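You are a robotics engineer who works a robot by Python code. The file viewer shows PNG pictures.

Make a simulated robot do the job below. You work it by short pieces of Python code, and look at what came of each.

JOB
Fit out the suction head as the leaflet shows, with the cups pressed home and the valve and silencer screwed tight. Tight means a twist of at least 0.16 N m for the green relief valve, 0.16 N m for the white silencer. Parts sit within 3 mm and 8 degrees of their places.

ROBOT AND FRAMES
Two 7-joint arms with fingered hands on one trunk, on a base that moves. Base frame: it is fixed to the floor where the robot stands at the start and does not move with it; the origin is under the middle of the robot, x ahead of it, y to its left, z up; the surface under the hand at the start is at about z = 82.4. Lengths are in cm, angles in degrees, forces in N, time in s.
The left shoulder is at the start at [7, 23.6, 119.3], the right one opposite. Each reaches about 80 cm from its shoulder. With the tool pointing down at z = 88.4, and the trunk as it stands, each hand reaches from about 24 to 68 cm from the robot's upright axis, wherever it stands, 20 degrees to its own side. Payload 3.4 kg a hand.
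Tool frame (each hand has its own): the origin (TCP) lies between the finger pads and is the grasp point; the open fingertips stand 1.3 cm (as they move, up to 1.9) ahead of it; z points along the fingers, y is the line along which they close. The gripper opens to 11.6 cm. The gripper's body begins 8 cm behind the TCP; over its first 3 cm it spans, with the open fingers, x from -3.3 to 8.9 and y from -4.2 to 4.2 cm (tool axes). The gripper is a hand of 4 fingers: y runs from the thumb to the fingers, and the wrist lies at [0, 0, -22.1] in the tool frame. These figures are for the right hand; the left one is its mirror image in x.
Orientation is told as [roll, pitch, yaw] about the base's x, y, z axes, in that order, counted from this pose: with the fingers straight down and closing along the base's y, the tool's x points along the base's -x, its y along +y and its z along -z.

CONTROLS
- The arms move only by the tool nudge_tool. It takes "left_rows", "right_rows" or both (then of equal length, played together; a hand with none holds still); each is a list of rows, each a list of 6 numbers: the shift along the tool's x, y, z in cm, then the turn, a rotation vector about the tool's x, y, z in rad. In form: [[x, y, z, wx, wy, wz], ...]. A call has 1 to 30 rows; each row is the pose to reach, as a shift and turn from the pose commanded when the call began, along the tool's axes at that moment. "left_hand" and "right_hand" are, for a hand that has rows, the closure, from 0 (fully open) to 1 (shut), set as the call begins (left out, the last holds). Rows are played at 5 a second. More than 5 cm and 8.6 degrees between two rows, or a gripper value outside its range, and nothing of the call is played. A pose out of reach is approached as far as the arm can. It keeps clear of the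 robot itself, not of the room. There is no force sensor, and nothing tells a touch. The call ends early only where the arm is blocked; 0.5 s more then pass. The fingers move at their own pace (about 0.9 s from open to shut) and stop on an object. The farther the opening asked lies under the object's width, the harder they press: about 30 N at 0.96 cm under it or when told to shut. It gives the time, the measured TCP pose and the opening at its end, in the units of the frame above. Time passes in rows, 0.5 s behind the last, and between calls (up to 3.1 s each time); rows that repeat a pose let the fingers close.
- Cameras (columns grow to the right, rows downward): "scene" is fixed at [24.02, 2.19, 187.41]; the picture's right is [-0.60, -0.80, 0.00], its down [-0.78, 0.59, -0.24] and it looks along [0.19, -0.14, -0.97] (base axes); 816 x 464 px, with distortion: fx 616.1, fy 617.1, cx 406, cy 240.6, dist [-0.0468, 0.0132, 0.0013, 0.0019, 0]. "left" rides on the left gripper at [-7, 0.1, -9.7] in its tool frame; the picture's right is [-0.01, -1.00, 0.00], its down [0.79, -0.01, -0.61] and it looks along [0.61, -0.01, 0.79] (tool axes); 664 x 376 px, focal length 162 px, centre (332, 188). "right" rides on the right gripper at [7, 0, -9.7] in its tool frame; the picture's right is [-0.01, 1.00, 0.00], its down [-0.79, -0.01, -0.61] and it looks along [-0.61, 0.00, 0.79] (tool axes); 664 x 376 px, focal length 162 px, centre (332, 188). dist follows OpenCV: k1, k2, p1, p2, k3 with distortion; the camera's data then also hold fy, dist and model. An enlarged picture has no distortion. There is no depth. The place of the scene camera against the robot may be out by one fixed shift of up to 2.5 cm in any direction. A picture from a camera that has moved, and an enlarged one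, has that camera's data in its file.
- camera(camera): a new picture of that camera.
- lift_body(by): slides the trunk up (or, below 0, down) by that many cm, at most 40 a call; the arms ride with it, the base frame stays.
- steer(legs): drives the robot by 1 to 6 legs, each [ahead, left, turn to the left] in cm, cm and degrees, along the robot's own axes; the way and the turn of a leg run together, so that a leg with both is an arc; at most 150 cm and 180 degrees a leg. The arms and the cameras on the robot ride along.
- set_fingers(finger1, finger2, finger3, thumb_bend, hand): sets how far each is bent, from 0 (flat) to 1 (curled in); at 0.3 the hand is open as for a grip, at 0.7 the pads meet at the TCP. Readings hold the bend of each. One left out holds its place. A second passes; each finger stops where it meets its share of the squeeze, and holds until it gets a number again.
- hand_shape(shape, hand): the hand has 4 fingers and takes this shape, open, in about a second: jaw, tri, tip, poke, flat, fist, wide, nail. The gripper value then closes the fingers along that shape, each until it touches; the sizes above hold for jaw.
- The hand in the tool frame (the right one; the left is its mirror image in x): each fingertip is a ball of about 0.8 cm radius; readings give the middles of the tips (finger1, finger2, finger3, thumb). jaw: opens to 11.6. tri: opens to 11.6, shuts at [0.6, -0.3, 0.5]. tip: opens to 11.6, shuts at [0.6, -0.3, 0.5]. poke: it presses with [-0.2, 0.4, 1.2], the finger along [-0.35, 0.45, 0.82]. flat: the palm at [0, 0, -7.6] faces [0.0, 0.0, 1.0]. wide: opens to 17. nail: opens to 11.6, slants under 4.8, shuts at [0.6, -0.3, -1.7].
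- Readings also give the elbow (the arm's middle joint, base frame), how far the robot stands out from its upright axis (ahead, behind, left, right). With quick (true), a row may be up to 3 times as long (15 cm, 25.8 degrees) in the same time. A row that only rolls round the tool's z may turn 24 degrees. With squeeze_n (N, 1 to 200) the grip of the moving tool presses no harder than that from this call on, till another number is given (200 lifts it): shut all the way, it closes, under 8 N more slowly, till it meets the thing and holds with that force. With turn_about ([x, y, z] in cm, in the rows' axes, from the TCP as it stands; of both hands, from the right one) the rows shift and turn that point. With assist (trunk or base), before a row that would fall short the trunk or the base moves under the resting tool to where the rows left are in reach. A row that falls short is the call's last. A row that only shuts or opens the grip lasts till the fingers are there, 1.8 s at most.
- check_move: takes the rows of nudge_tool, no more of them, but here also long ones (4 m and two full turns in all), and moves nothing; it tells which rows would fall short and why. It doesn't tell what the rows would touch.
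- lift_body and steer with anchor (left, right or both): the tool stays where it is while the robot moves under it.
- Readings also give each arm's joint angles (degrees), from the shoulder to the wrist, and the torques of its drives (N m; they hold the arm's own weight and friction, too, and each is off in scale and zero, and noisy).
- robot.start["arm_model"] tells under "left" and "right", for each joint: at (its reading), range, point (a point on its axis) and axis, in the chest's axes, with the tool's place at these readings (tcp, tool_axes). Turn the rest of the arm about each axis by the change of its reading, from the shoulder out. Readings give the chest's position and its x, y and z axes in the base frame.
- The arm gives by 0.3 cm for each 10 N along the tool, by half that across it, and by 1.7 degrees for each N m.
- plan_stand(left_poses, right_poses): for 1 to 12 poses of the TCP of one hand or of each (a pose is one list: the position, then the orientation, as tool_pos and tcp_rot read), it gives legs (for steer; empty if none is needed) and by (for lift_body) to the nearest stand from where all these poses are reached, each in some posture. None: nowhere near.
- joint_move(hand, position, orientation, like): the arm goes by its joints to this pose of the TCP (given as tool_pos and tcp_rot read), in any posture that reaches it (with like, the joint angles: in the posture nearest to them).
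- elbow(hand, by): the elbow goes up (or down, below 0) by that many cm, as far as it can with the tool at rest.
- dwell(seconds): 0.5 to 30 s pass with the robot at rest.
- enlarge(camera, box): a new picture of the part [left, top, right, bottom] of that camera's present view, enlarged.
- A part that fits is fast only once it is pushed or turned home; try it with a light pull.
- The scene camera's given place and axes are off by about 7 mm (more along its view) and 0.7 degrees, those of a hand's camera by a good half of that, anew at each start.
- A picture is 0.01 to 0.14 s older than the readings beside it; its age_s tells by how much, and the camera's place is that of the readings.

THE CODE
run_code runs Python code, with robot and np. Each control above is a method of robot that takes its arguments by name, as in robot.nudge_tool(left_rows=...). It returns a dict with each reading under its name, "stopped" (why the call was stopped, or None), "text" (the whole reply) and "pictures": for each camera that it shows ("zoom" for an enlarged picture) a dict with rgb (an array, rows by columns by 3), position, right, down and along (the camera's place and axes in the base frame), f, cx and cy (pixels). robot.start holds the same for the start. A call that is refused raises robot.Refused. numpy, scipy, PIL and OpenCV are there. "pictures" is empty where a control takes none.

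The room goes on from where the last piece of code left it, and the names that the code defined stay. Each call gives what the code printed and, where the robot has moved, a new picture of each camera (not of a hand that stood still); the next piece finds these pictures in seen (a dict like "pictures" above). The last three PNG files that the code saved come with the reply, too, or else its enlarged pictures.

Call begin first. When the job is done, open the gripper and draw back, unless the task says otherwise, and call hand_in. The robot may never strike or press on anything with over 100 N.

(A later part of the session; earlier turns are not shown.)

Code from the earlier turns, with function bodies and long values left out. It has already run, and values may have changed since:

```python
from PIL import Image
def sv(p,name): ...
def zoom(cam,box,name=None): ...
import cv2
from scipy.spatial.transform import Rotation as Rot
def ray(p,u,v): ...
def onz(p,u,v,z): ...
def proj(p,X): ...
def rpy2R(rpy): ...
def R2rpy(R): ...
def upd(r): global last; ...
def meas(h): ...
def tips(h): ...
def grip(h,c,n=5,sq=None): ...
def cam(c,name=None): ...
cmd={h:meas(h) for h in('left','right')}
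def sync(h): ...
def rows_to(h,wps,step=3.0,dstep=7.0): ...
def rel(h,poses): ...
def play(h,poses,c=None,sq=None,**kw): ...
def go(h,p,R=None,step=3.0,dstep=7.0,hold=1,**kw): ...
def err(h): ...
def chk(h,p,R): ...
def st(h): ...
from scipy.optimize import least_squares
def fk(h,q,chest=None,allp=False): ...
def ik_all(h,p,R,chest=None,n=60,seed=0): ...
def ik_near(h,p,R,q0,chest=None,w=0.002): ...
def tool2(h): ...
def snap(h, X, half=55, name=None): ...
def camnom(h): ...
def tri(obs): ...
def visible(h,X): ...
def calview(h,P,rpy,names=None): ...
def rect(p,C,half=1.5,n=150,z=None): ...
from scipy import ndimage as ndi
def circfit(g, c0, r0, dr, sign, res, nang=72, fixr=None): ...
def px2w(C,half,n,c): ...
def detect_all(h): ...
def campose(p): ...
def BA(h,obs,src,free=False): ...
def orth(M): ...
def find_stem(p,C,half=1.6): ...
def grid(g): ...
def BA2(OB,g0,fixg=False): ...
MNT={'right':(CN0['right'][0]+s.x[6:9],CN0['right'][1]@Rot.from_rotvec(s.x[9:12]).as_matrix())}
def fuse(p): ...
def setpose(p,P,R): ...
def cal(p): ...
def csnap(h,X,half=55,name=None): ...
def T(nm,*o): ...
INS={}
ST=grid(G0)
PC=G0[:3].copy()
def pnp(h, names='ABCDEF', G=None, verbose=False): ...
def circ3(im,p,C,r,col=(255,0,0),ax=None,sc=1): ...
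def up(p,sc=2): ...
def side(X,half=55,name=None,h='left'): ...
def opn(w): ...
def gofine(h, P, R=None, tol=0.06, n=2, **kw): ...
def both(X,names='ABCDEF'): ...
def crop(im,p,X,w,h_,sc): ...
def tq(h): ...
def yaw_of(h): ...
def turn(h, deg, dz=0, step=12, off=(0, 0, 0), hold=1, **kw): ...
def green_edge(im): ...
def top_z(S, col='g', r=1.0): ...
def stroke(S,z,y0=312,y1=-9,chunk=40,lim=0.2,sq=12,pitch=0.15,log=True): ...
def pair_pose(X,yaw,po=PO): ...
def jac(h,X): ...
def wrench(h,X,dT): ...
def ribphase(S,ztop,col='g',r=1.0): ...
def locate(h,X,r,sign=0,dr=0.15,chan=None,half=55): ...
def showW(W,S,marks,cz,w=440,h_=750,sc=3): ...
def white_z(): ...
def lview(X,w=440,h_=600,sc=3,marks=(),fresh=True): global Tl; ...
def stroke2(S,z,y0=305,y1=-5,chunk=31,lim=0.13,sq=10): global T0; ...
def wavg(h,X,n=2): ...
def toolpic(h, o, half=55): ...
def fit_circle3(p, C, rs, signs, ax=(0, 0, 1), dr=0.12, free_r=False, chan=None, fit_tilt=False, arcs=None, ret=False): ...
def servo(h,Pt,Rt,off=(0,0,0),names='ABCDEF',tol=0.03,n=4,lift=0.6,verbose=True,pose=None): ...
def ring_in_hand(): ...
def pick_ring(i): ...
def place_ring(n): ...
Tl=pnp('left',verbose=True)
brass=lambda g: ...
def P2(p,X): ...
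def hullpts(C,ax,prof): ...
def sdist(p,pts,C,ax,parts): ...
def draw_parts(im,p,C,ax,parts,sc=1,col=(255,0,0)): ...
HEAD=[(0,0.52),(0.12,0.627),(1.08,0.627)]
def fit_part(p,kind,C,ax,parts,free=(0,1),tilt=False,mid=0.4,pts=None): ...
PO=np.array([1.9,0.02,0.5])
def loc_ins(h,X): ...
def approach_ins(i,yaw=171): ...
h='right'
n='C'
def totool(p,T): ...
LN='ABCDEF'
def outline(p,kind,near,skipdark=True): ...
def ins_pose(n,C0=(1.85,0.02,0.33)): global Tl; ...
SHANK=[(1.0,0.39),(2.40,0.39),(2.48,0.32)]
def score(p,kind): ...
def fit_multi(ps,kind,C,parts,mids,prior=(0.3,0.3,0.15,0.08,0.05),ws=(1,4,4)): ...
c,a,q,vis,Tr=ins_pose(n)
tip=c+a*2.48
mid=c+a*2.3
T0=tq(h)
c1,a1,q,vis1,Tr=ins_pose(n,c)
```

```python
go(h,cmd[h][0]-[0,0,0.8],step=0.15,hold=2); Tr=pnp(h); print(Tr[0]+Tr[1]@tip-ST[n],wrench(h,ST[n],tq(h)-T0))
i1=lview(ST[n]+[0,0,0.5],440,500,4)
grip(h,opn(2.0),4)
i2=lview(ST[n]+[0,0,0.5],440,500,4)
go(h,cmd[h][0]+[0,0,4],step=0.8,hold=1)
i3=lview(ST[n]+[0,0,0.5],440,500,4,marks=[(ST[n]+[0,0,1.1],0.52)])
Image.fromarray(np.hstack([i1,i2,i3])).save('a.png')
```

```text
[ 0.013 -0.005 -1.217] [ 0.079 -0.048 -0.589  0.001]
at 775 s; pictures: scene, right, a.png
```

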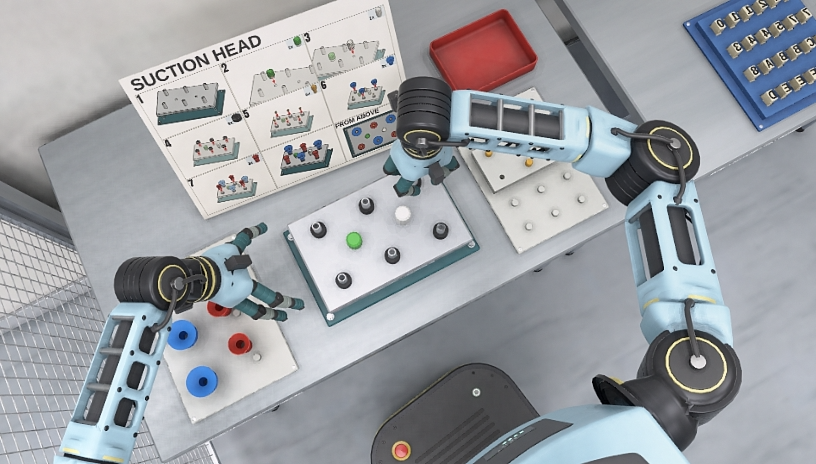

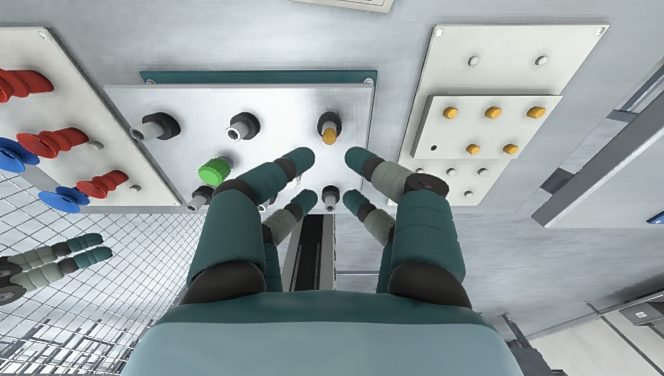

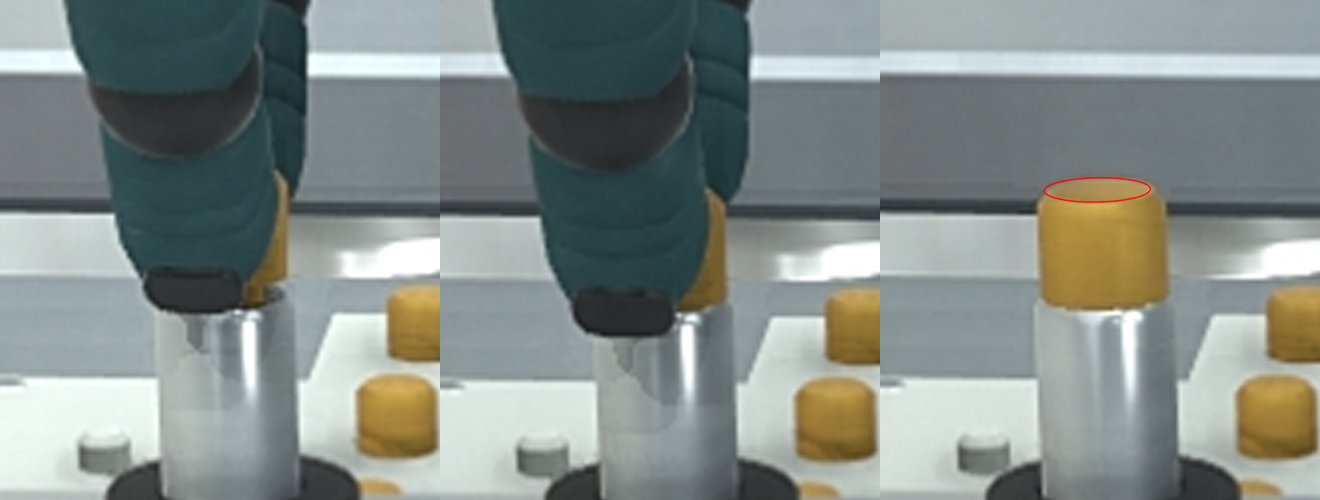

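```python
FID={}
def pnp(h,names='ABCDEF',verbose=False,skip=''):
    pics={n:snap(h,FID[n][0] if n in FID else ST[n],55) for n in names if visible(h,ST[n]) and n not in skip}
    if not pics: return fuse(snap(h,PC,55))
    P,R=fuse(list(pics.values())[0]); ob=[]
    for n,p in pics.items():
        q=setpose(p,P,R)
        if n in FID:
            X0,kind,parts,mid=FID[n]
            try: X,a,qq=fit_part(q,kind,X0,[0,0,-1],parts,mid=mid)
            except Exception: continue
            pts=outline(q,kind,proj(q,X0-[0,0,mid]))
            if qq<0.6 or len(pts)<30: continue
            cen=proj(q,X-[0,0,mid]); an=np.arctan2(*(pts-cen).T); cov=len(set((an/np.pi*12//1).astype(int)))/24
            if cov<0.7: continue
            u,v=cen; d=proj(q,X0-[0,0,mid])-cen
            if np.linalg.norm(d)/q['f']*np.linalg.norm(X0-q['position'])>0.5: continue
            ob.append((n+"'",X0-[0,0,mid],(u-q['cx'])/q['f'],(v-q['cy'])/q['f'],0.02))
        else:
            X,r,fr,vis=find_stem(q,ST[n],1.2)
            if fr>0.62 and 0.465<r<0.515 and np.linalg.norm(X-ST[n])<0.6:
                u,v=proj(q,X); ob.append((n,ST[n],(u-q['cx'])/q['f'],(v-q['cy'])/q['f'],0.008))
    def f(x):
        tR=Rot.from_rotvec(x[3:]).as_matrix()@R; pc=P+x[:3]+tR@MNT[h][0]; Rc=tR@MNT[h][1]; out=[]
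        for n,X,a,b,sg in ob:
            d=Rc.T@(X-pc); out+=[(d[0]-a*d[2])/sg,(d[1]-b*d[2])/sg]
        return np.r_[out,x[:3]/0.08,np.degrees(x[3:])/0.1]
    s=least_squares(f,np.zeros(6),loss='soft_l1',f_scale=2)
    global NOB; NOB=[o[0] for o in ob]
    if verbose: print('pnp',h,NOB,s.x[:3],np.degrees(s.x[3:]),'res',np.abs(s.fun[:-6]).max().round(1) if ob else None)
    return P+s.x[:3],Rot.from_rotvec(s.x[3:]).as_matrix()@R
def reg_insert(n):
    X0=ST[n]+[0,0,1.1]; Tr=pnp('right',skip=n,verbose=True); Tl=pnp('left',skip=n,verbose=True)
    ps=[setpose(snap('right',X0,55),*Tr),setpose(snap('left',X0,55),*Tl)]
    pts=[outline(p,'brass',proj(p,X0-[0,0,.5])) for p in ps]
    s=least_squares(lambda x:np.concatenate([sdist(p,q,X0+x,[0,0,-1],[HEAD]) for p,q in zip(ps,pts) if len(q)]),np.zeros(3),loss='cauchy',f_scale=1,x_scale=0.1)
    print(' insert',n,'offset',s.x,(np.abs(s.fun)<1.2).mean().round(2)); FID[n]=(X0+s.x,'brass',[HEAD],0.5); return s.x
reg_insert('C')
def pick_ins(i):
    h='right'; X=INS[i]
    go(h,[cmd[h][0][0],cmd[h][0][1],98.5],hold=0)
    P,R=pair_pose([X[0],X[1],97],171,PO); go(h,P,R,hold=0,c=opn(2.2))
    P,R=pair_pose([X[0],X[1],86.9],171,PO); go(h,P,R,step=2,hold=3)
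    tg=np.array([1.88,0.0])
    for k in range(4):
        C,lo,q,p=loc_ins(h,X); d=p['T'][1]@np.r_[lo[:2]-tg,0]; print(' loc',lo,q)
        assert q>0.5 and np.linalg.norm(d)<0.5
        if k>0 and np.linalg.norm(d)<0.1 or k==3: break
        t=cmd[h][0]+[d[0]*.9,d[1]*.9,86.05-p['T'][0][2]]
        play(h,[(t+[0,0,.5],R)]*2+[(t+[0,0,.2],R)]+[(t,R)]*3)
    T0=tq(h); z=p['T'][0][2]
    go(h,cmd[h][0]+[0,0,85.72-z],step=0.15,hold=2)
    C,lo,q,p=loc_ins(h,X); w=wrench(h,X,tq(h)-T0); print(' touch',p['T'][0],w,lo,q)
    if p['T'][0][2]>85.86 and w[2]>-1.5:
        go(h,cmd[h][0]+[0,0,-0.1],hold=2); C,lo,q,p=loc_ins(h,X); print(' touch',p['T'][0],wrench(h,X,tq(h)-T0),lo,q)
    assert abs(lo[0]-1.88)<0.2 and abs(lo[1])<0.22
    grip(h,1.0,7,sq=6); t=tips(h); print(' gap',t[0,1]-t[3,1])
    p1=toolpic(h,[1.9,0,1.3]); c1=fit_part(p1,'brass',[1.9,0,0.3],[0,0,1],[HEAD])
    go(h,cmd[h][0]+[0,0,0.7],step=0.2,hold=1)
    go(h,cmd[h][0]+[0,0,1.8],step=0.4,hold=1)
    p2=toolpic(h,[1.9,0,1.3]); c2=fit_multi([p2],'brass',[1.87,0,0.3],[HEAD,SHANK],[0.6],prior=(0.3,0.3,0.03,0.08,0.08)); print(' held',c1[0],c2[0],np.degrees(c2[1][:2]),c2[2])
    sv(p2,'b.png')
    assert c2[2][0]>0.5 and np.linalg.norm(c2[0]-c1[0])<0.2 and np.linalg.norm(c2[1][:2])<0.15
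def place_ins(n):
    h='right'; OFF=np.array([1.85,0,2.78])
    go(h,[cmd[h][0][0],cmd[h][0][1],99],step=2,hold=0)
    P,R=pair_pose(ST[n]+[0,0,3.8],171,OFF); go(h,P,R,step=2.5,hold=0)
    P,R=pair_pose(ST[n]+[0,0,0.9],171,OFF); go(h,P,R,step=1,hold=3)
    c,a,q,vis,Tr=ins_pose(n); tip=c+a*2.48; print(' pose',c,np.degrees(a[:2]),q,tip)
    Image.fromarray(vis).save('b.png')
    assert min(q)>0.5 and np.linalg.norm(a[:2])<0.12
    mid=c+a*2.3; mid[2]=tip[2]
    e=ST[n]+[0,0,0.35]-(Tr[0]+Tr[1]@mid); go(h,cmd[h][0]+e,step=0.3,hold=2)
    P,R,e=servo(h,ST[n]+[0,0,0.35],[0,0,171],mid,tol=0.06,n=5); T0=tq(h); print(NOB)
    assert np.linalg.norm(e[:2])<0.1
    go(h,cmd[h][0]-[0,0,0.7-e[2]],step=0.12,hold=2)
    c1,a1,q,vis1,Tr=ins_pose(n,c); w=wrench(h,ST[n],tq(h)-T0); dep=Tr[0]+Tr[1]@tip-ST[n]; print(' in',c1,np.degrees(a1[:2]),q,dep,w)
    Image.fromarray(np.hstack([vis,vis1])).save('b.png')
    assert np.linalg.norm(c1-c)<0.13 and np.linalg.norm(a1-a)<0.08 and w[2]>-2.5 and dep[2]<-0.2
    go(h,cmd[h][0]-[0,0,1.3+dep[2]],step=0.15,hold=2); print(' down',wrench(h,ST[n],tq(h)-T0))
    grip(h,opn(2.0),4)
    go(h,cmd[h][0]+[0,0,4.2],step=0.8,hold=1)
    o=reg_insert(n)
    return np.hstack([vis,vis1[:,330:],lview(ST[n]+[0,0,0.5],330,500,4)])
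pick_ins(4); im=place_ins('F'); Image.fromarray(im).save('a.png')
```

```text
pnp right ['A', 'B', 'D', 'F'] [ 0.004 -0.065  0.06 ] [-0.026 -0.052 -0.003] res 1.0
pnp left ['A', 'B', 'D', 'E'] [-0.005  0.014  0.048] [ 0.06  -0.047  0.057] res 0.5
 insert C offset [-0.006 -0.068 -0.044] 0.93
 loc [ 1.987 -0.028  2.124] 0.7832817337461301
 loc [1.899 0.017 0.551] 0.7520891364902507
 touch [ 41.705 -39.041  85.855] [-1.585 -0.375 -3.714 -0.019] [1.888 0.067 0.4  ] 0.739010989010989
 gap 2.37
 held [2.007 0.064 0.3  ] [2.11  0.095 0.311] [-3.285 -2.984] [1.0]
 pose [2.132 0.082 0.301] [-2.398 -3.245] [0.5, 1.0] [ 2.028 -0.058  2.775]
Traceback (most recent call last):
  File "code65", line 86, in <module>
    pick_ins(4); im=place_ins('F'); Image.fromarray(im).save('a.png')
                    ~~~~~~~~~^^^^^
  File "code65", line 72, in place_ins
    assert min(q)>0.5 and np.linalg.norm(a[:2])<0.12
           ^^^^^^^^^^^^^^^^^^^^^^^^^^^^^^^^^^^^^^^^^
AssertionError
at 792 s; pictures: scene, right, b.png
```

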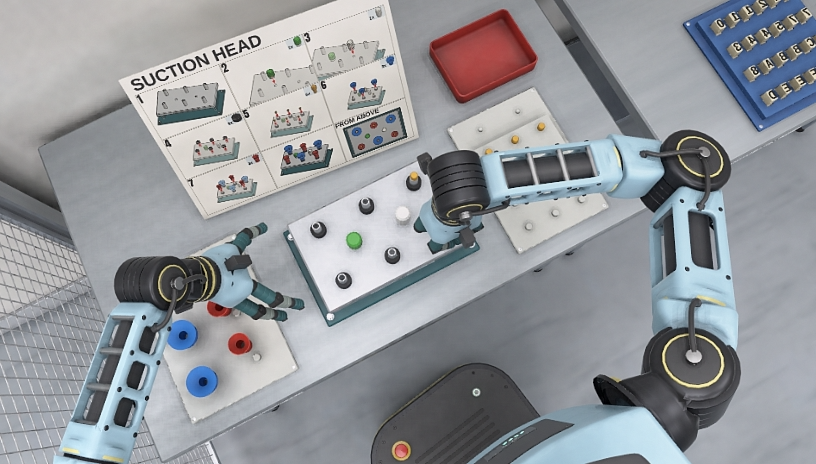

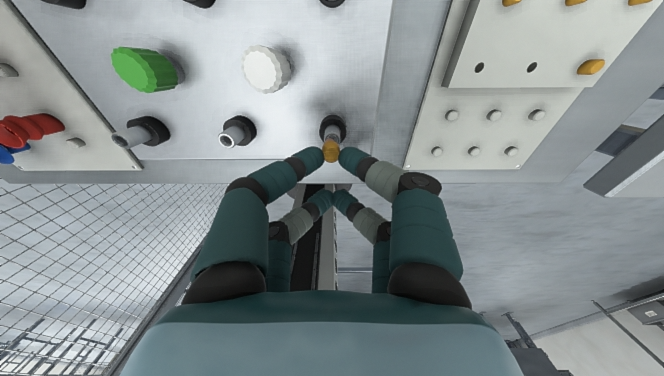

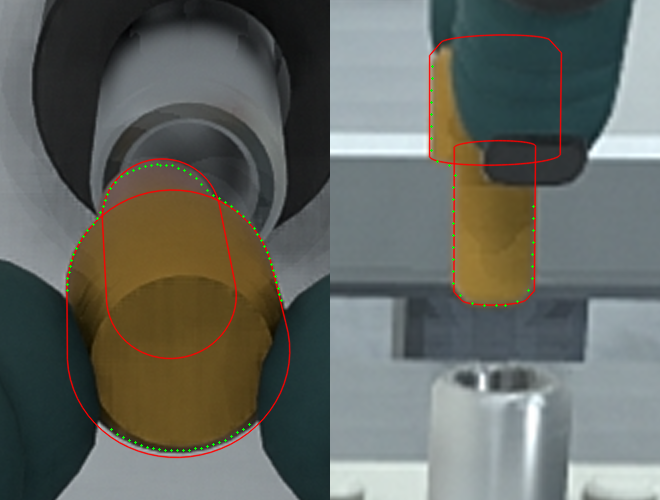

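```python
def finish_ins(n,c0=(1.85,0.02,0.33)):
    h='right'
    c,a,q,vis,Tr=ins_pose(n,c0); tip=c+a*2.48; print(' pose',c,np.degrees(a[:2]),q,tip)
    Image.fromarray(vis).save('b.png')
    assert min(q)>0.35 and max(q)>0.7 and np.linalg.norm(a[:2])<0.12
    mid=c+a*2.3; mid[2]=tip[2]
    e=ST[n]+[0,0,0.35]-(Tr[0]+Tr[1]@mid); go(h,cmd[h][0]+e,step=0.3,hold=2)
    P,R,e=servo(h,ST[n]+[0,0,0.35],[0,0,171],mid,tol=0.06,n=5); T0=tq(h); print(NOB)
    assert np.linalg.norm(e[:2])<0.1
    go(h,cmd[h][0]-[0,0,0.7-e[2]],step=0.12,hold=2)
    c1,a1,q,vis1,Tr=ins_pose(n,c); w=wrench(h,ST[n],tq(h)-T0); dep=Tr[0]+Tr[1]@tip-ST[n]; print(' in',c1,np.degrees(a1[:2]),q,dep,w)
    Image.fromarray(np.hstack([vis,vis1])).save('b.png')
    assert np.linalg.norm(c1-c)<0.13 and np.linalg.norm(a1-a)<0.08 and w[2]>-2.5 and dep[2]<-0.2
    return end_ins(n,dep,np.hstack([vis,vis1[:,330:]]))
def end_ins(n,dep,vis):
    h='right'; T0=tq(h)
    go(h,cmd[h][0]-[0,0,1.3+dep[2]],step=0.15,hold=2); print(' down',wrench(h,ST[n],tq(h)-T0))
    grip(h,opn(2.0),4)
    go(h,cmd[h][0]+[0,0,4.2],step=0.8,hold=1)
    o=reg_insert(n)
    return np.hstack([vis,lview(ST[n]+[0,0,0.5],330,500,4)])
def place_ins(n):
    h='right'; OFF=np.array([1.85,0,2.78])
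    go(h,[cmd[h][0][0],cmd[h][0][1],99],step=2,hold=0)
    P,R=pair_pose(ST[n]+[0,0,3.8],171,OFF); go(h,P,R,step=2.5,hold=0)
    P,R=pair_pose(ST[n]+[0,0,0.9],171,OFF); go(h,P,R,step=1,hold=3)
    return finish_ins(n)
im=finish_ins('F',(2.12,0.08,0.3)); Image.fromarray(im).save('a.png')
```

```text
pose [2.131 0.084 0.303] [-2.39  -3.343] [0.49, 0.99] [ 2.027 -0.061  2.776]
  servo 0 [ 0.062  0.001 -0.081] [-0.  -0.1 -0. ]
  servo 1 [-0.052  0.044 -0.003] [-0.1 -0.2 -0. ]
  servo 2 [-0.021  0.061  0.036] [-0.  -0.1 -0. ]
  servo 3 [-0.059  0.039 -0.031] [-0.1 -0.1 -0.1]
  servo 4 [ 0.087 -0.063  0.047] [-0.1 -0.1 -0.1]
  servo 5 [0.038 0.073 0.035] [-0.1 -0.1 -0.1]
['E']
 in [2.141 0.117 0.201] [-2.371 -5.14 ] [0.21, 0.93] [ 0.014 -0.061 -0.207] [-0.239  0.053  0.171 -0.02 ]
 down [ 1.046 -0.037 -1.609  0.018]
pnp right ['D', 'E'] [-0.014 -0.031  0.002] [ 0.02  -0.002  0.046] res 0.3
pnp left ['A', 'B', "C'"] [-0.034  0.017 -0.089] [0.063 0.007 0.009] res 0.4
 insert F offset [ 0.028 -0.078 -0.044] 0.92
at 807 s; pictures: scene, right, b.png, a.png
```

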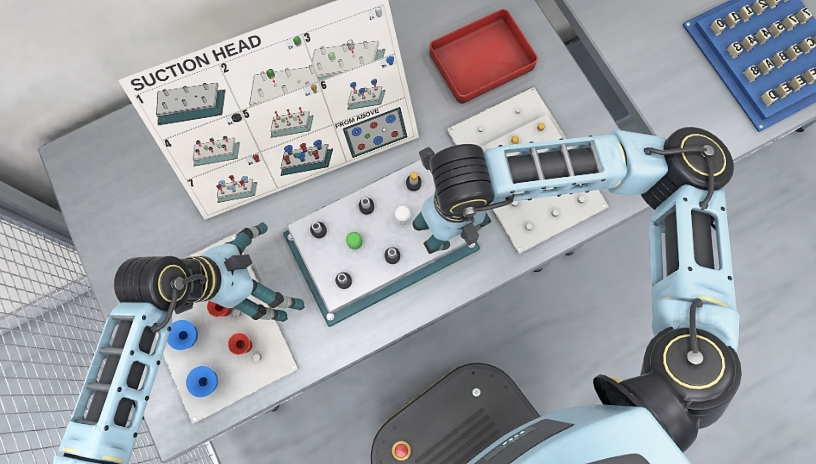

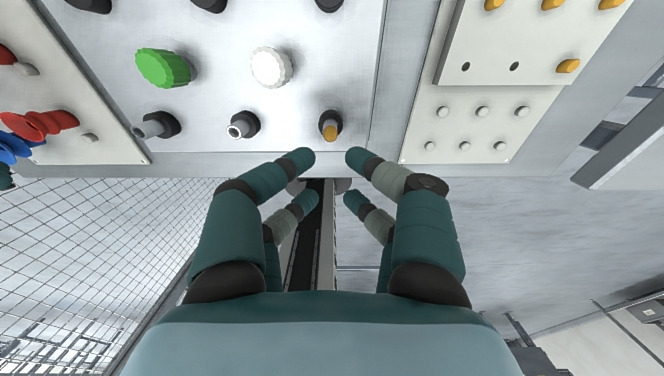

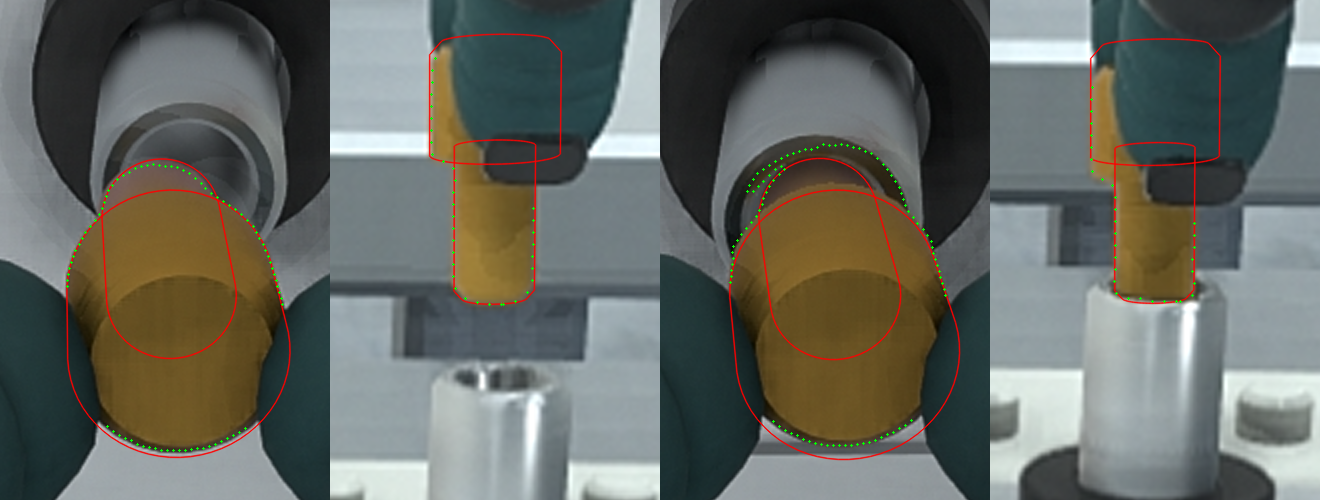

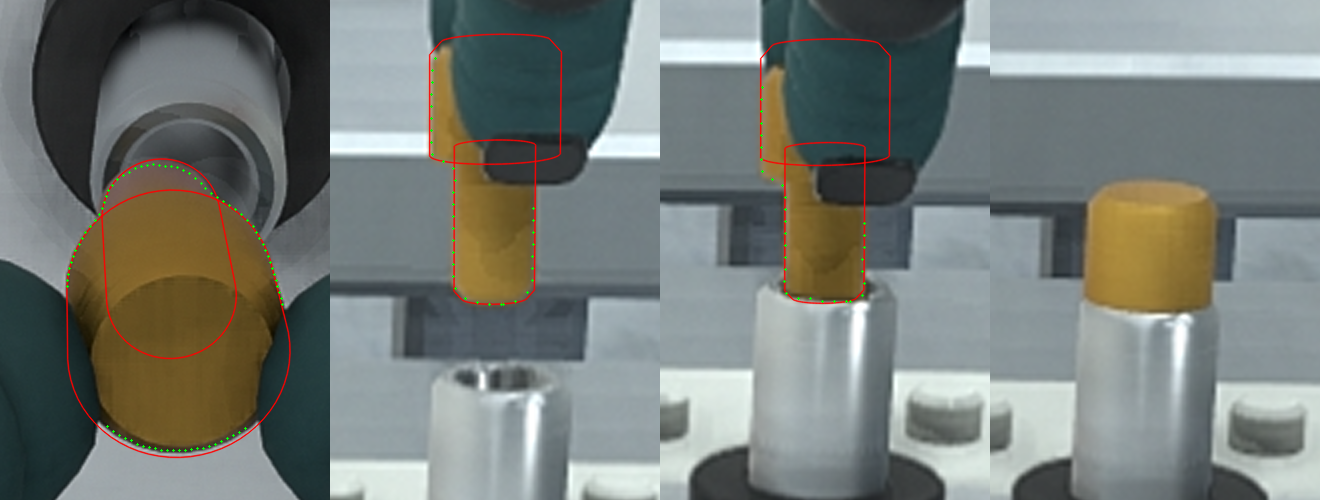

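```python
import inspect
def pick_ins(i):
    h='right'; X=INS[i]
    go(h,[cmd[h][0][0],cmd[h][0][1],98.5],hold=0)
    P,R=pair_pose([X[0],X[1],97],171,PO); go(h,P,R,hold=0,c=opn(2.2))
    P,R=pair_pose([X[0],X[1],86.9],171,PO); go(h,P,R,step=2,hold=3)
    tg=np.array([1.83,0.0])
    for k in range(4):
        C,lo,q,p=loc_ins(h,X); d=p['T'][1]@np.r_[lo[:2]-tg,0]; print(' loc',lo,q)
        assert q>0.5 and np.linalg.norm(d)<0.6
        if k>0 and np.linalg.norm(d)<0.1 or k==3: break
        t=cmd[h][0]+[d[0]*.9,d[1]*.9,86.05-p['T'][0][2]]
        play(h,[(t+[0,0,.5],R)]*2+[(t+[0,0,.2],R)]+[(t,R)]*3)
    T0=tq(h); z=p['T'][0][2]
    go(h,cmd[h][0]+[0,0,85.75-z],step=0.15,hold=2)
    C,lo,q,p=loc_ins(h,X); w=wrench(h,X,tq(h)-T0); print(' touch',p['T'][0],w,lo,q)
    if p['T'][0][2]>85.86 and w[2]>-1.5:
        go(h,cmd[h][0]+[0,0,-0.1],hold=2); C,lo,q,p=loc_ins(h,X); print(' touch',p['T'][0],wrench(h,X,tq(h)-T0),lo,q)
    assert abs(lo[0]-1.83)<0.2 and abs(lo[1])<0.22
    grip(h,1.0,7,sq=6); t=tips(h); print(' gap',t[0,1]-t[3,1])
    p1=toolpic(h,[1.9,0,1.3]); c1=fit_part(p1,'brass',[1.9,0,0.3],[0,0,1],[HEAD])
    go(h,cmd[h][0]+[0,0,0.7],step=0.2,hold=1)
    go(h,cmd[h][0]+[0,0,1.8],step=0.4,hold=1)
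    p2=toolpic(h,[1.9,0,1.3]); c2=fit_multi([p2],'brass',[1.87,0,0.3],[HEAD,SHANK],[0.6],prior=(0.3,0.3,0.03,0.08,0.08)); print(' held',c1[0],c2[0],np.degrees(c2[1][:2]),c2[2])
    sv(p2,'b.png')
    assert c2[2][0]>0.5 and np.linalg.norm(c2[0]-c1[0])<0.2 and np.linalg.norm(c2[1][:2])<0.15
ims=[]
for i,n in[(5,'B'),(0,'E')]:
    pick_ins(i); ims.append(place_ins(n))
Image.fromarray(np.vstack(ims)).save('a.png')
```

```text
loc [ 2.139 -0.007  1.961] 0.8761609907120743
 loc [1.745 0.005 0.708] 0.731638418079096
 touch [ 41.072 -44.469  85.674] [-0.747  0.817 -1.491 -0.062] [1.813 0.021 0.219] 0.8176795580110497
 gap 2.41
 held [1.718 0.075 0.3  ] [2.599 0.044 0.343] [-4.688 -4.081] [0.41]
Traceback (most recent call last):
  File "code67", line 30, in <module>
    pick_ins(i); ims.append(place_ins(n))
    ~~~~~~~~^^^
  File "code67", line 27, in pick_ins
    assert c2[2][0]>0.5 and np.linalg.norm(c2[0]-c1[0])<0.2 and np.linalg.norm(c2[1][:2])<0.15
           ^^^^^^^^^^^^^^^^^^^^^^^^^^^^^^^^^^^^^^^^^^^^^^^^^^^^^^^^^^^^^^^^^^^^^^^^^^^^^^^^^^^
AssertionError
at 819 s; pictures: scene, right, b.png
```

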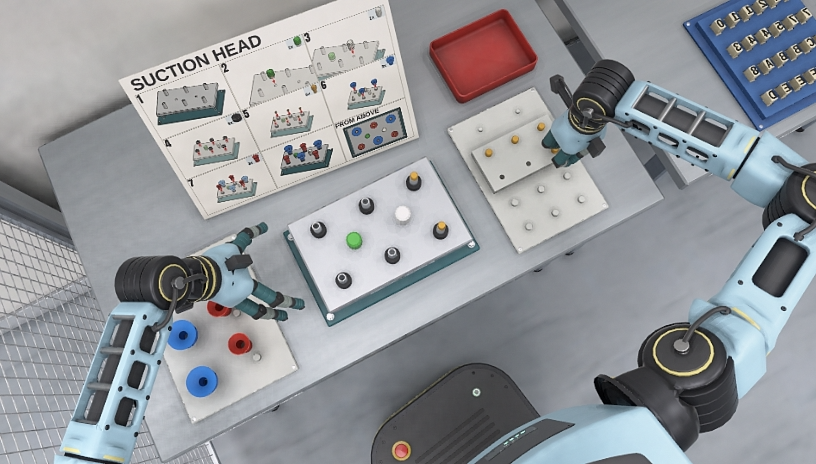

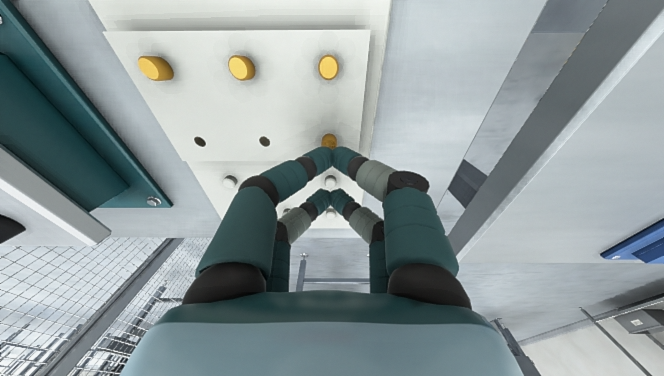

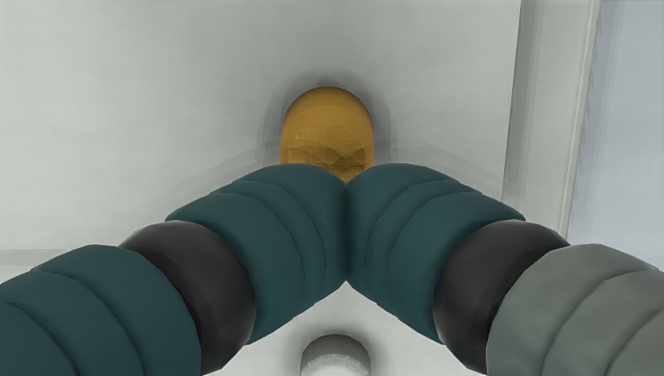

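```python
def pick_ins(i,near=False):
    h='right'; X=INS[i]
    if not near:
        go(h,[cmd[h][0][0],cmd[h][0][1],98.5],hold=0)
        P,R=pair_pose([X[0],X[1],97],171,PO); go(h,P,R,hold=0,c=opn(2.2))
    else: grip(h,opn(2.2),3)
    P,R=pair_pose([X[0],X[1],86.9],171,PO); go(h,P,R,step=2,hold=3)
    tg=np.array([1.85,0.0])
    for k in range(4):
        C,lo,q,p=loc_ins(h,X); d=p['T'][1]@np.r_[lo[:2]-tg,0]; print(' loc',lo,q)
        assert q>0.5 and np.linalg.norm(d)<0.6
        if k>0 and np.linalg.norm(d)<0.1 or k==3: break
        t=cmd[h][0]+[d[0]*.9,d[1]*.9,86.15-p['T'][0][2]]
        play(h,[(t+[0,0,.5],R)]*2+[(t+[0,0,.2],R)]+[(t,R)]*3)
    T0=tq(h); z=p['T'][0][2]
    go(h,cmd[h][0]+[0,0,85.8-z],step=0.15,hold=2)
    for k in range(6):
        w=wrench(h,X,tq(h)-T0); p=toolpic(h,[1.9,0,1]); c0=fit_part(p,'brass',[1.9,0,0.3],[0,0,1],[HEAD]); print(' touch',cmd[h][0][2].round(2),meas(h)[0][2],w[:3],c0[0])
        if w[2]<-4: break
        go(h,cmd[h][0]+[0,0,-0.09],hold=2)
    c0=c0[0]; assert abs(c0[0]-1.87)<0.17 and abs(c0[1])<0.22
    grip(h,1.0,7,sq=6); t=tips(h); print(' gap',t[0,1]-t[3,1],t[[0,3],2])
    p1=toolpic(h,[1.9,0,1.3]); c1=fit_part(p1,'brass',[1.9,0,0.3],[0,0,1],[HEAD])
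    go(h,cmd[h][0]+[0,0,0.8],step=0.15,hold=6)
    p2=toolpic(h,[1.9,0,1.3]); c2=fit_part(p2,'brass',[1.9,0,0.3],[0,0,1],[HEAD]); t=tips(h); print(' test',c1[0],c2[0],t[0,1]-t[3,1]); sv(p2,'b.png')
    assert np.linalg.norm(c2[0]-c1[0])<0.15 and t[0,1]-t[3,1]>2.15
    go(h,cmd[h][0]+[0,0,1.8],step=0.4,hold=1)
    p2=toolpic(h,[1.9,0,1.3]); c2=fit_multi([p2],'brass',[1.87,0,0.3],[HEAD,SHANK],[0.6],prior=(0.3,0.3,0.03,0.08,0.08)); print(' held',c2[0],np.degrees(c2[1][:2]),c2[2])
    sv(p2,'b.png')
    assert c2[2][0]>0.5 and np.linalg.norm(c2[0]-c1[0])<0.2 and np.linalg.norm(c2[1][:2])<0.15
pick_ins(5,True)
```

```text
loc [ 2.149 -0.173  1.937] 0.7818181818181819
 loc [ 1.77  -0.004  0.683] 0.7909604519774012
 touch 85.81 85.86 [-0.134  0.144  0.46 ] [1.854 0.02  0.3  ]
 touch 85.72 85.78 [-0.157  0.087  0.162] [1.807 0.013 0.3  ]
 touch 85.63 85.83 [ 0.154  0.88  -2.766] [1.833 0.067 0.3  ]
 touch 85.54 85.82 [ 0.503  0.499 -4.158] [1.828 0.06  0.3  ]
 gap 2.38 [0.39 0.4 ]
 test [1.623 0.092 0.3  ] [1.671 0.094 0.3  ] 2.5999999999999996
 held [1.674 0.088 0.3  ] [-0.194  2.436] [1.0]
at 832 s; pictures: scene, right, b.png
```

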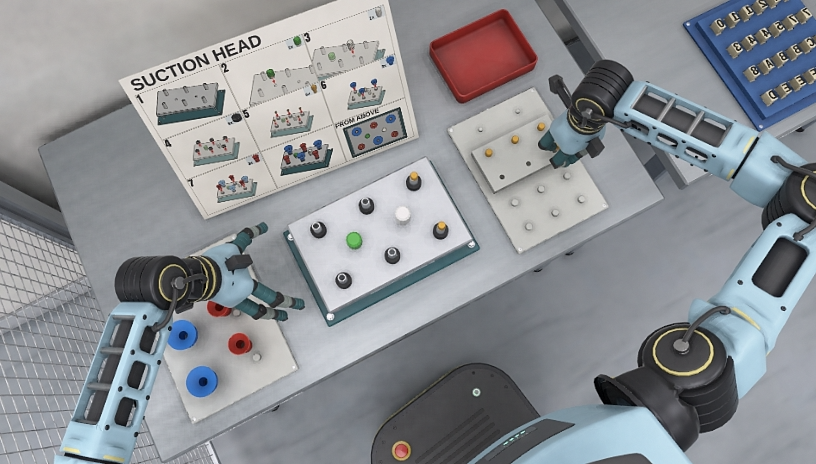

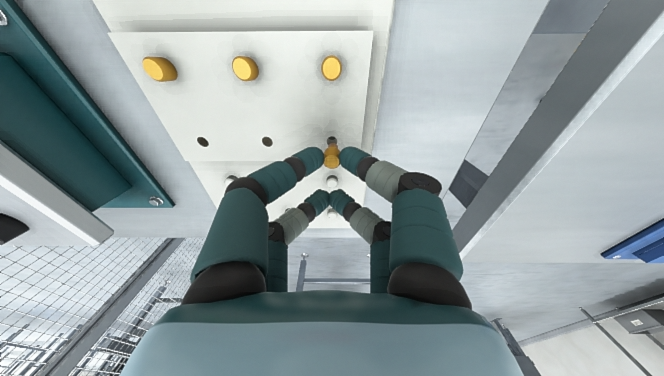

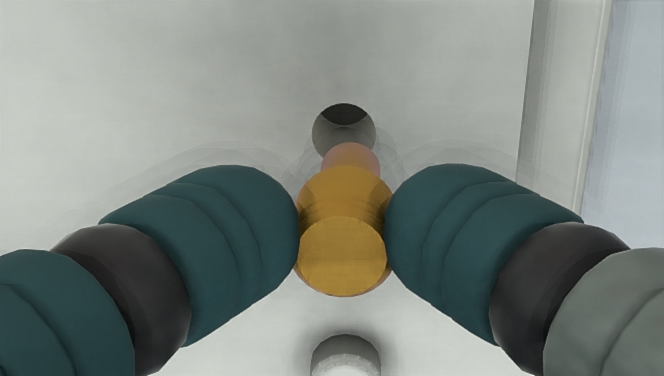

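```python
ims=[place_ins('B')]
Image.fromarray(np.vstack(ims)).save('a.png')
pick_ins(0); ims.append(place_ins('E'))
Image.fromarray(np.vstack(ims)).save('a.png')
```

```text
pose [0.755 0.743 0.618] [ 24.529 -16.81 ] [0.14, 0.28] [1.816 0.015 2.738]
Traceback (most recent call last):
  File "code69", line 2, in <module>
    ims=[place_ins('B')]
         ~~~~~~~~~^^^^^
  File "code66", line 28, in place_ins
    return finish_ins(n)
  File "code66", line 6, in finish_ins
    assert min(q)>0.35 and max(q)>0.7 and np.linalg.norm(a[:2])<0.12
           ^^^^^^^^^^^^^^^^^^^^^^^^^^^^^^^^^^^^^^^^^^^^^^^^^^^^^^^^^
AssertionError
at 839 s; pictures: scene, right, b.png
```

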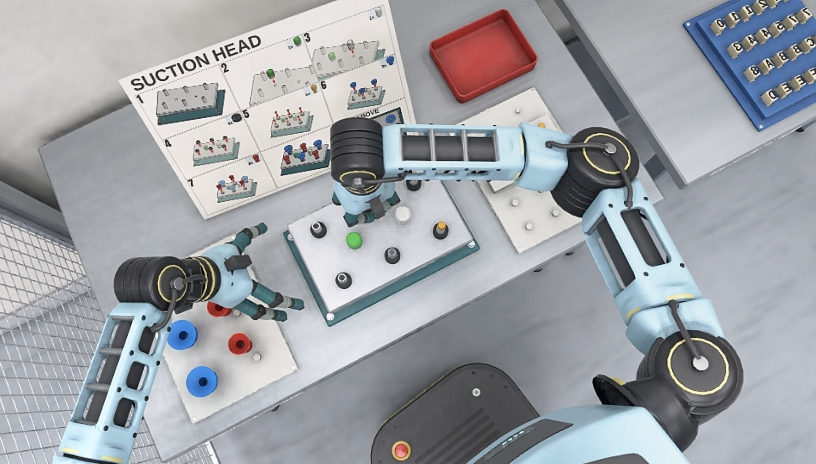

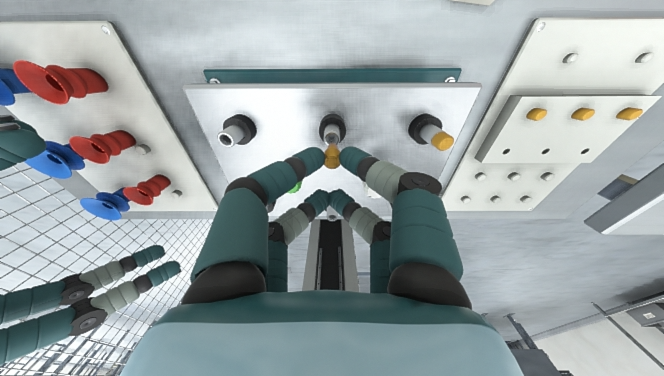

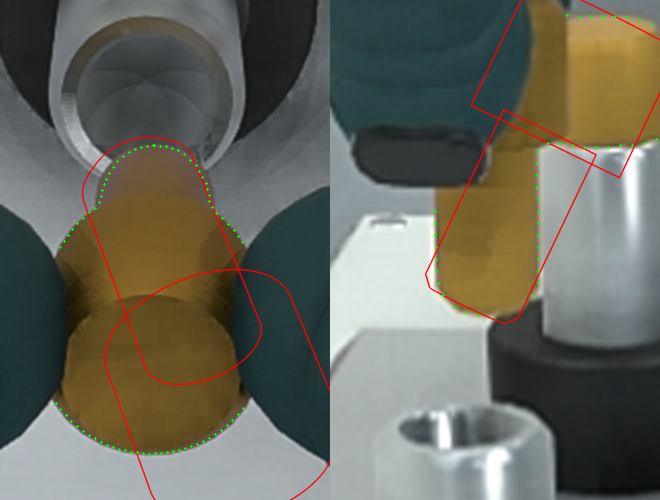

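```python
def fit_multi(ps,kind,C,parts,mids,prior=(0.3,0.3,0.15,0.08,0.05),ws=(1,4,4),a0=(0,0),gate=None):
    C=np.array(C,float); pts=[outline(p,kind,proj(p,C+[0,0,m])) for p,m in zip(ps,mids)]
    def un(x): a=np.array([x[3]+a0[0],x[4]+a0[1],1.]); return C+x[:3],a/np.linalg.norm(a)
    if gate:
        pts=[q[np.abs(sdist(p,q,*un(np.zeros(5)),parts))<gate*p['f']/((C-p['position'])@p['along'])] if len(q) else q for p,q in zip(ps,pts)]
    def f(x,fs):
        out=[]
        for p,q,w in zip(ps,pts,ws):
            if len(q): d=sdist(p,q,*un(x),parts); out.append(w*fs*np.sign(d)*np.sqrt(np.log1p((d/fs)**2)))
        return np.concatenate(out+[x/np.array(prior)])
    x=np.zeros(5)
    for fs in((2,1) if gate else (5,1)): s=least_squares(f,x,args=(fs,),x_scale=[.1,.1,.1,.05,.05]); x=s.x
    c,a=un(x); return c,a,[round(float((np.abs(sdist(p,q,c,a,parts))<1.2).mean()),2) if len(q) else 0 for p,q in zip(ps,pts)]
def ins_pose(n,C0=(1.85,0.02,0.3),a0=None):
    global Tl
    Tr=pnp('right'); Tl=pnp('left',LN)
    pr=toolpic('right',[1.9,0,1.3]); X=Tr[0]+Tr[1]@[1.9,0,1.5]; pl=totool(setpose(snap('left',X,55),*Tl),Tr)
    c,a,q=fit_multi([pr],'brass',[C0[0],C0[1],0.28],[HEAD,SHANK],[0.6],prior=(0.3,0.3,0.005,0.01,0.05))
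    c,a,q=fit_multi([pr,pl],'brass',c,[HEAD,SHANK],[0.6,2.0],a0=(0,a[1]),gate=0.2,prior=(0.1,0.1,0.05,0.03,0.02))
    i1=up(pr,2); draw_parts(i1,pr,c,a,[HEAD,SHANK],2); i2=up(pl,4); draw_parts(i2,pl,c,a,[HEAD,SHANK],4)
    vis=np.hstack([crop(i1,pr,c+a*1.8,330,500,2),crop(i2,pl,c+a*2,330,500,4)[::-1,::-1]])
    return c,a,q,vis,Tr
c,a,q,vis,Tr=ins_pose('B'); print(c,np.degrees(a[:2]),q); Image.fromarray(vis).save('a.png')
```

```text
[1.626 0.112 0.3  ] [0.878 1.789] [0.68, 0.87]
at 839 s; pictures: a.png
```

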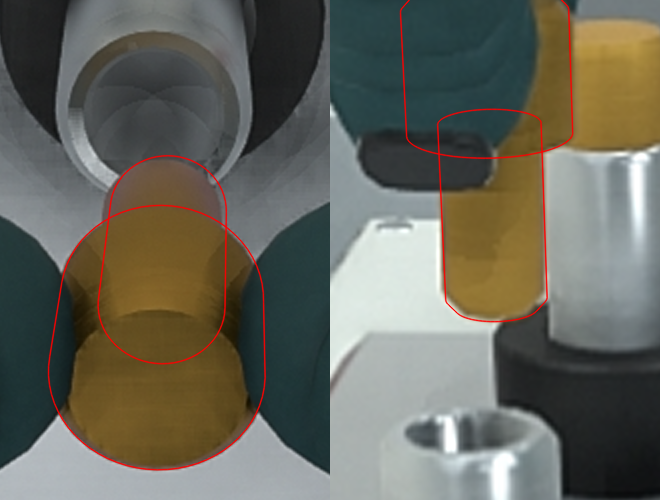

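```python
def head_xy():
    p=toolpic('right',[1.9,0,1.3]); pts=outline(p,'brass',proj(p,[1.9,0,0.9])); cen=proj(p,[1.85,0,0.3])
    pts=pts[pts[:,1]>cen[1]]   # far edge of the head's top only
    return fit_part(p,'brass',[1.85,0,0.3],[0,0,1],[HEAD],pts=pts)[0],p
def finish_ins(n,c0=(1.85,0.02,0.33)):
    h='right'
    c,a,q,vis,Tr=ins_pose(n,c0); tip=c+a*2.48; print(' pose',c,np.degrees(a[:2]),q,tip)
    Image.fromarray(vis).save('b.png')
    assert min(q)>0.35 and max(q)>0.7 and np.linalg.norm(a[:2])<0.12
    mid=c+a*2.3; mid[2]=tip[2]
    e=ST[n]+[0,0,0.35]-(Tr[0]+Tr[1]@mid); go(h,cmd[h][0]+e,step=0.3,hold=2)
    P,R,e=servo(h,ST[n]+[0,0,0.35],[0,0,171],mid,tol=0.06,n=6); T0=tq(h); print(NOB)
    assert np.linalg.norm(e[:2])<0.1
    h0,_=head_xy()
    go(h,cmd[h][0]-[0,0,0.75-e[2]],step=0.12,hold=2)
    h1,p=head_xy(); Tr=pnp(h); w=wrench(h,ST[n],tq(h)-T0); dep=Tr[0]+Tr[1]@tip-ST[n]; print(' in',h0,h1,dep,w)
    v1=lview(ST[n]+[0,0,0.5],330,500,4); Image.fromarray(np.hstack([vis,v1])).save('b.png')
    assert np.linalg.norm(h1-h0)<0.08 and w[2]>-2.5 and dep[2]<-0.2
    return end_ins(n,dep,np.hstack([vis,v1]))
def reg_insert(n):
    X0=ST[n]+[0,0,1.06]; Tr=pnp('right',skip=n,verbose=True); Tl=pnp('left',skip=n,verbose=True)
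    ps=[setpose(snap('right',X0,55),*Tr),setpose(snap('left',X0,55),*Tl)]
    pts=[outline(p,'brass',proj(p,X0-[0,0,.5])) for p in ps]
    pts=[q[np.abs(sdist(p,q,X0,[0,0,-1],[HEAD]))<0.2*p['f']/((X0-p['position'])@p['along'])] for p,q in zip(ps,pts)]
    s=least_squares(lambda x:np.concatenate([sdist(p,q,X0+x,[0,0,-1],[HEAD]) for p,q in zip(ps,pts) if len(q)]),np.zeros(3),loss='cauchy',f_scale=1,x_scale=0.1)
    print(' insert',n,'offset',s.x,(np.abs(s.fun)<1.2).mean().round(2),[len(q) for q in pts]); FID[n]=(X0+s.x,'brass',[HEAD],0.5); return s.x
ims=[finish_ins('B')]
Image.fromarray(np.vstack(ims)).save('a.png')
pick_ins(0); ims.append(place_ins('E'))
Image.fromarray(np.vstack(ims)).save('a.png')
```

```text
pose [1.626 0.112 0.298] [0.886 1.838] [0.68, 0.85] [1.664 0.191 2.776]
  servo 0 [-0.076  0.114 -0.012] [ 0.  -0.1 -0.1]
  servo 1 [ 0.068  0.062 -0.022] [ 0.1 -0.  -0.1]
  servo 2 [-0.048 -0.061 -0.036] [ 0.1 -0.  -0.1]
  servo 3 [ 0.058 -0.014 -0.016] [ 0.1 -0.1 -0.1]
['A', "C'"]
 in [1.641 0.123 0.3  ] [1.635 0.111 0.3  ] [-0.013  0.057 -0.488] [-0.064  0.362 -0.104  0.014]
 down [-0.768  0.142 -0.14   0.   ]
pnp right ['A', "C'", 'D', 'E'] [-0.088  0.046  0.021] [-0.015  0.025  0.003] res 0.5
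pnp left ['A', "C'", 'D', 'E', "F'"] [-0.016 -0.034  0.064] [-0.028 -0.026  0.02 ] res 0.4
 insert B offset [ 0.001  0.048 -0.009] 0.93 [274, 118]
 loc [2.09  0.018 1.9  ] 0.8905775075987842
 loc [1.815 0.041 0.686] 0.9289772727272727
 touch 85.84 85.88 [-0.506  0.006  0.84 ] [1.797 0.051 0.3  ]
 touch 85.75 85.91 [-0.522  0.056  0.556] [1.732 0.058 0.3  ]
 touch 85.66 85.89 [ 0.162  0.029 -0.818] [1.712 0.063 0.3  ]
 touch 85.57 85.87 [-0.522 -0.708 -2.65 ] [1.703 0.071 0.3  ]
 touch 85.48 85.88 [-0.134 -0.597 -5.005] [1.752 0.11  0.3  ]
 gap 2.41 [0.39 0.38]
 test [1.67  0.158 0.3  ] [1.865 0.095 0.3  ] 2.07
Traceback (most recent call last):
  File "code71", line 30, in <module>
    pick_ins(0); ims.append(place_ins('E'))
    ~~~~~~~~^^^
  File "code68", line 27, in pick_ins
    assert np.linalg.norm(c2[0]-c1[0])<0.15 and t[0,1]-t[3,1]>2.15
           ^^^^^^^^^^^^^^^^^^^^^^^^^^^^^^^^^^^^^^^^^^^^^^^^^^^^^^^
AssertionError
at 868 s; pictures: scene, right, a.png, b.png
```

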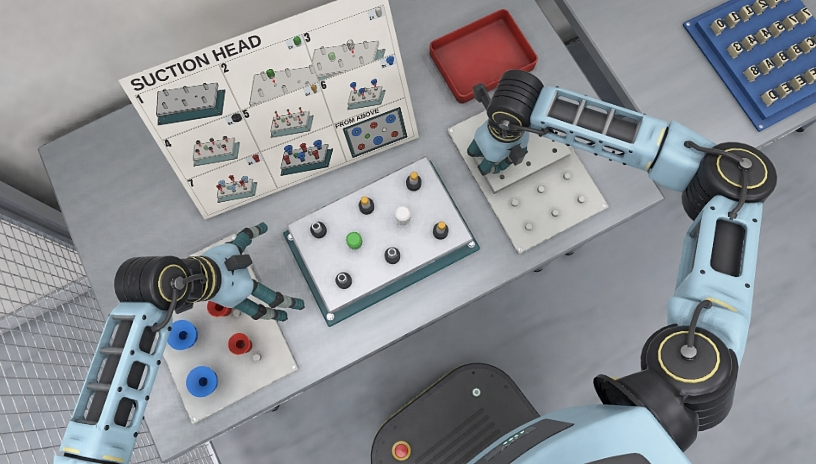

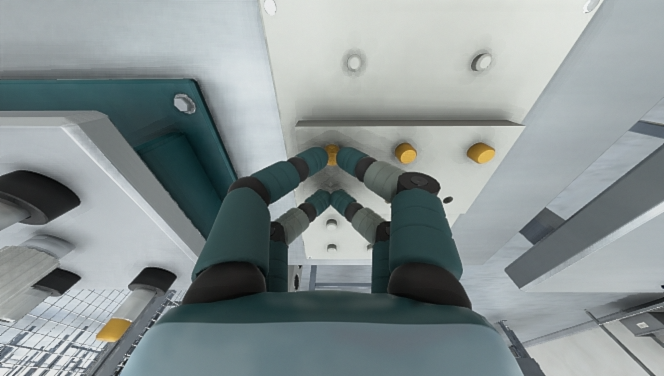

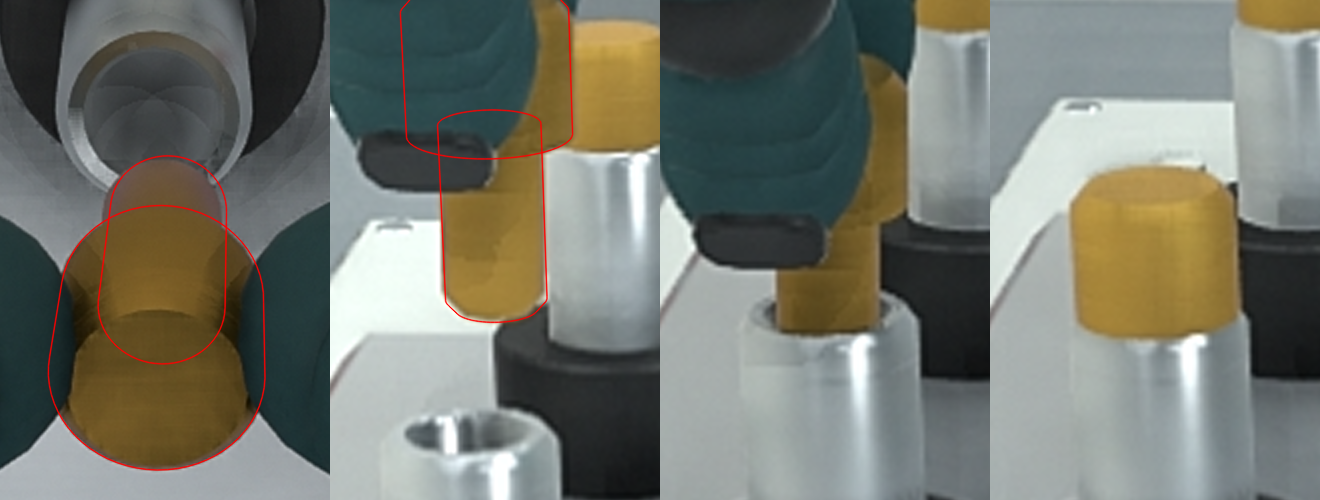

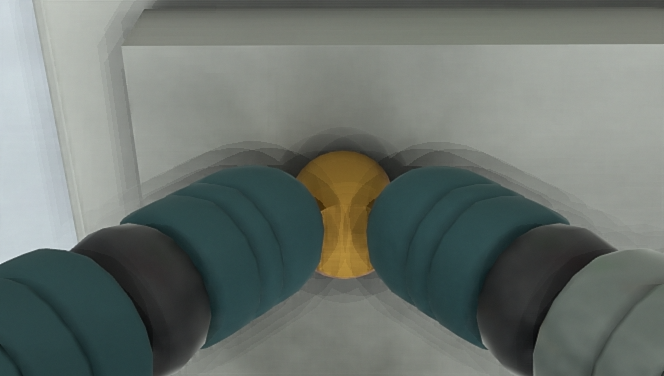

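```python
def pick_ins(i,near=False,tg=(1.9,-0.03)):
    h='right'; X=INS[i]
    if not near:
        go(h,[cmd[h][0][0],cmd[h][0][1],98.5],hold=0)
        P,R=pair_pose([X[0],X[1],97],171,PO); go(h,P,R,hold=0,c=opn(2.2))
    else: grip(h,opn(2.2),3)
    P,R=pair_pose([X[0],X[1],86.9],171,PO); go(h,P,R,step=2,hold=3)
    tg=np.array(tg)
    C,lo,q,p=loc_ins(h,X); d=p['T'][1]@np.r_[lo[:2]-tg,0]; print(' loc',lo,q); assert q>0.5 and np.linalg.norm(d)<0.6
    go(h,cmd[h][0]+[d[0]*.7,d[1]*.7,86.2-p['T'][0][2]],step=0.3,hold=2); T0=tq(h); z=meas(h)[0][2]
    go(h,cmd[h][0]+[0,0,85.75-z],step=0.15,hold=2)
    for tr in range(5):
        for k in range(6):
            w=wrench(h,X,tq(h)-T0)
            if w[2]<-3: break
            go(h,cmd[h][0]+[0,0,-0.08],hold=1)
        p=toolpic(h,[1.9,0,1]); c0=fit_part(p,'brass',[1.9,0,0.3],[0,0,1],[HEAD])[0]; print(' touch',cmd[h][0][2].round(2),meas(h)[0][2],w[:3],c0)
        e=c0[:2]-tg
        if abs(e[0])<0.1 and abs(e[1])<0.06: break
        assert np.linalg.norm(e)<0.4
        t=cmd[h][0]+R@[e[0]*.8,e[1]*.8,0]
        play(h,[(cmd[h][0]+[0,0,.5],R)]+[(t+[0,0,.6],R)]*2+[(t+[0,0,.3],R),(t+[0,0,.12],R)]+[(t+[0,0,.04],R)]*2)
    assert abs(e[0])<0.15 and abs(e[1])<0.09
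    grip(h,1.0,7,sq=6); t=tips(h); print(' gap',t[0,1]-t[3,1],t[[0,3],2])
    p1=toolpic(h,[1.9,0,1.3]); c1=fit_part(p1,'brass',[1.9,0,0.3],[0,0,1],[HEAD])
    go(h,cmd[h][0]+[0,0,0.9],step=0.15,hold=6)
    p2=toolpic(h,[1.9,0,1.3]); c2=fit_part(p2,'brass',[1.9,0,0.3],[0,0,1],[HEAD]); t=tips(h); print(' test',c1[0],c2[0],t[0,1]-t[3,1]); sv(p2,'b.png')
    assert np.linalg.norm(c2[0]-c1[0])<0.15 and t[0,1]-t[3,1]>2.25
    go(h,cmd[h][0]+[0,0,1.7],step=0.4,hold=3)
    p2=toolpic(h,[1.9,0,1.3]); c2=fit_multi([p2],'brass',[1.87,0,0.3],[HEAD,SHANK],[0.6],prior=(0.3,0.3,0.03,0.08,0.08)); print(' held',c2[0],np.degrees(c2[1][:2]),c2[2])
    sv(p2,'b.png')
    assert c2[2][0]>0.5 and np.linalg.norm(c2[0]-c1[0])<0.2 and np.linalg.norm(c2[1][:2])<0.15
pick_ins(0,True)
```

```text
loc [ 1.978 -0.021  1.991] 0.7560975609756098
 touch 85.52 85.8 [ 0.333 -0.043 -4.158] [1.96  0.125 0.3  ]
 touch 85.56 85.71 [ 0.681  0.673 -4.768] [ 1.875 -0.045  0.3  ]
 gap 2.43 [0.53 0.52]
 test [1.82  0.039 0.3  ] [1.849 0.017 0.3  ] 2.6100000000000003
 held [1.821 0.05  0.343] [-1.021 -2.792] [0.85]
at 883 s; pictures: scene, right, b.png
```

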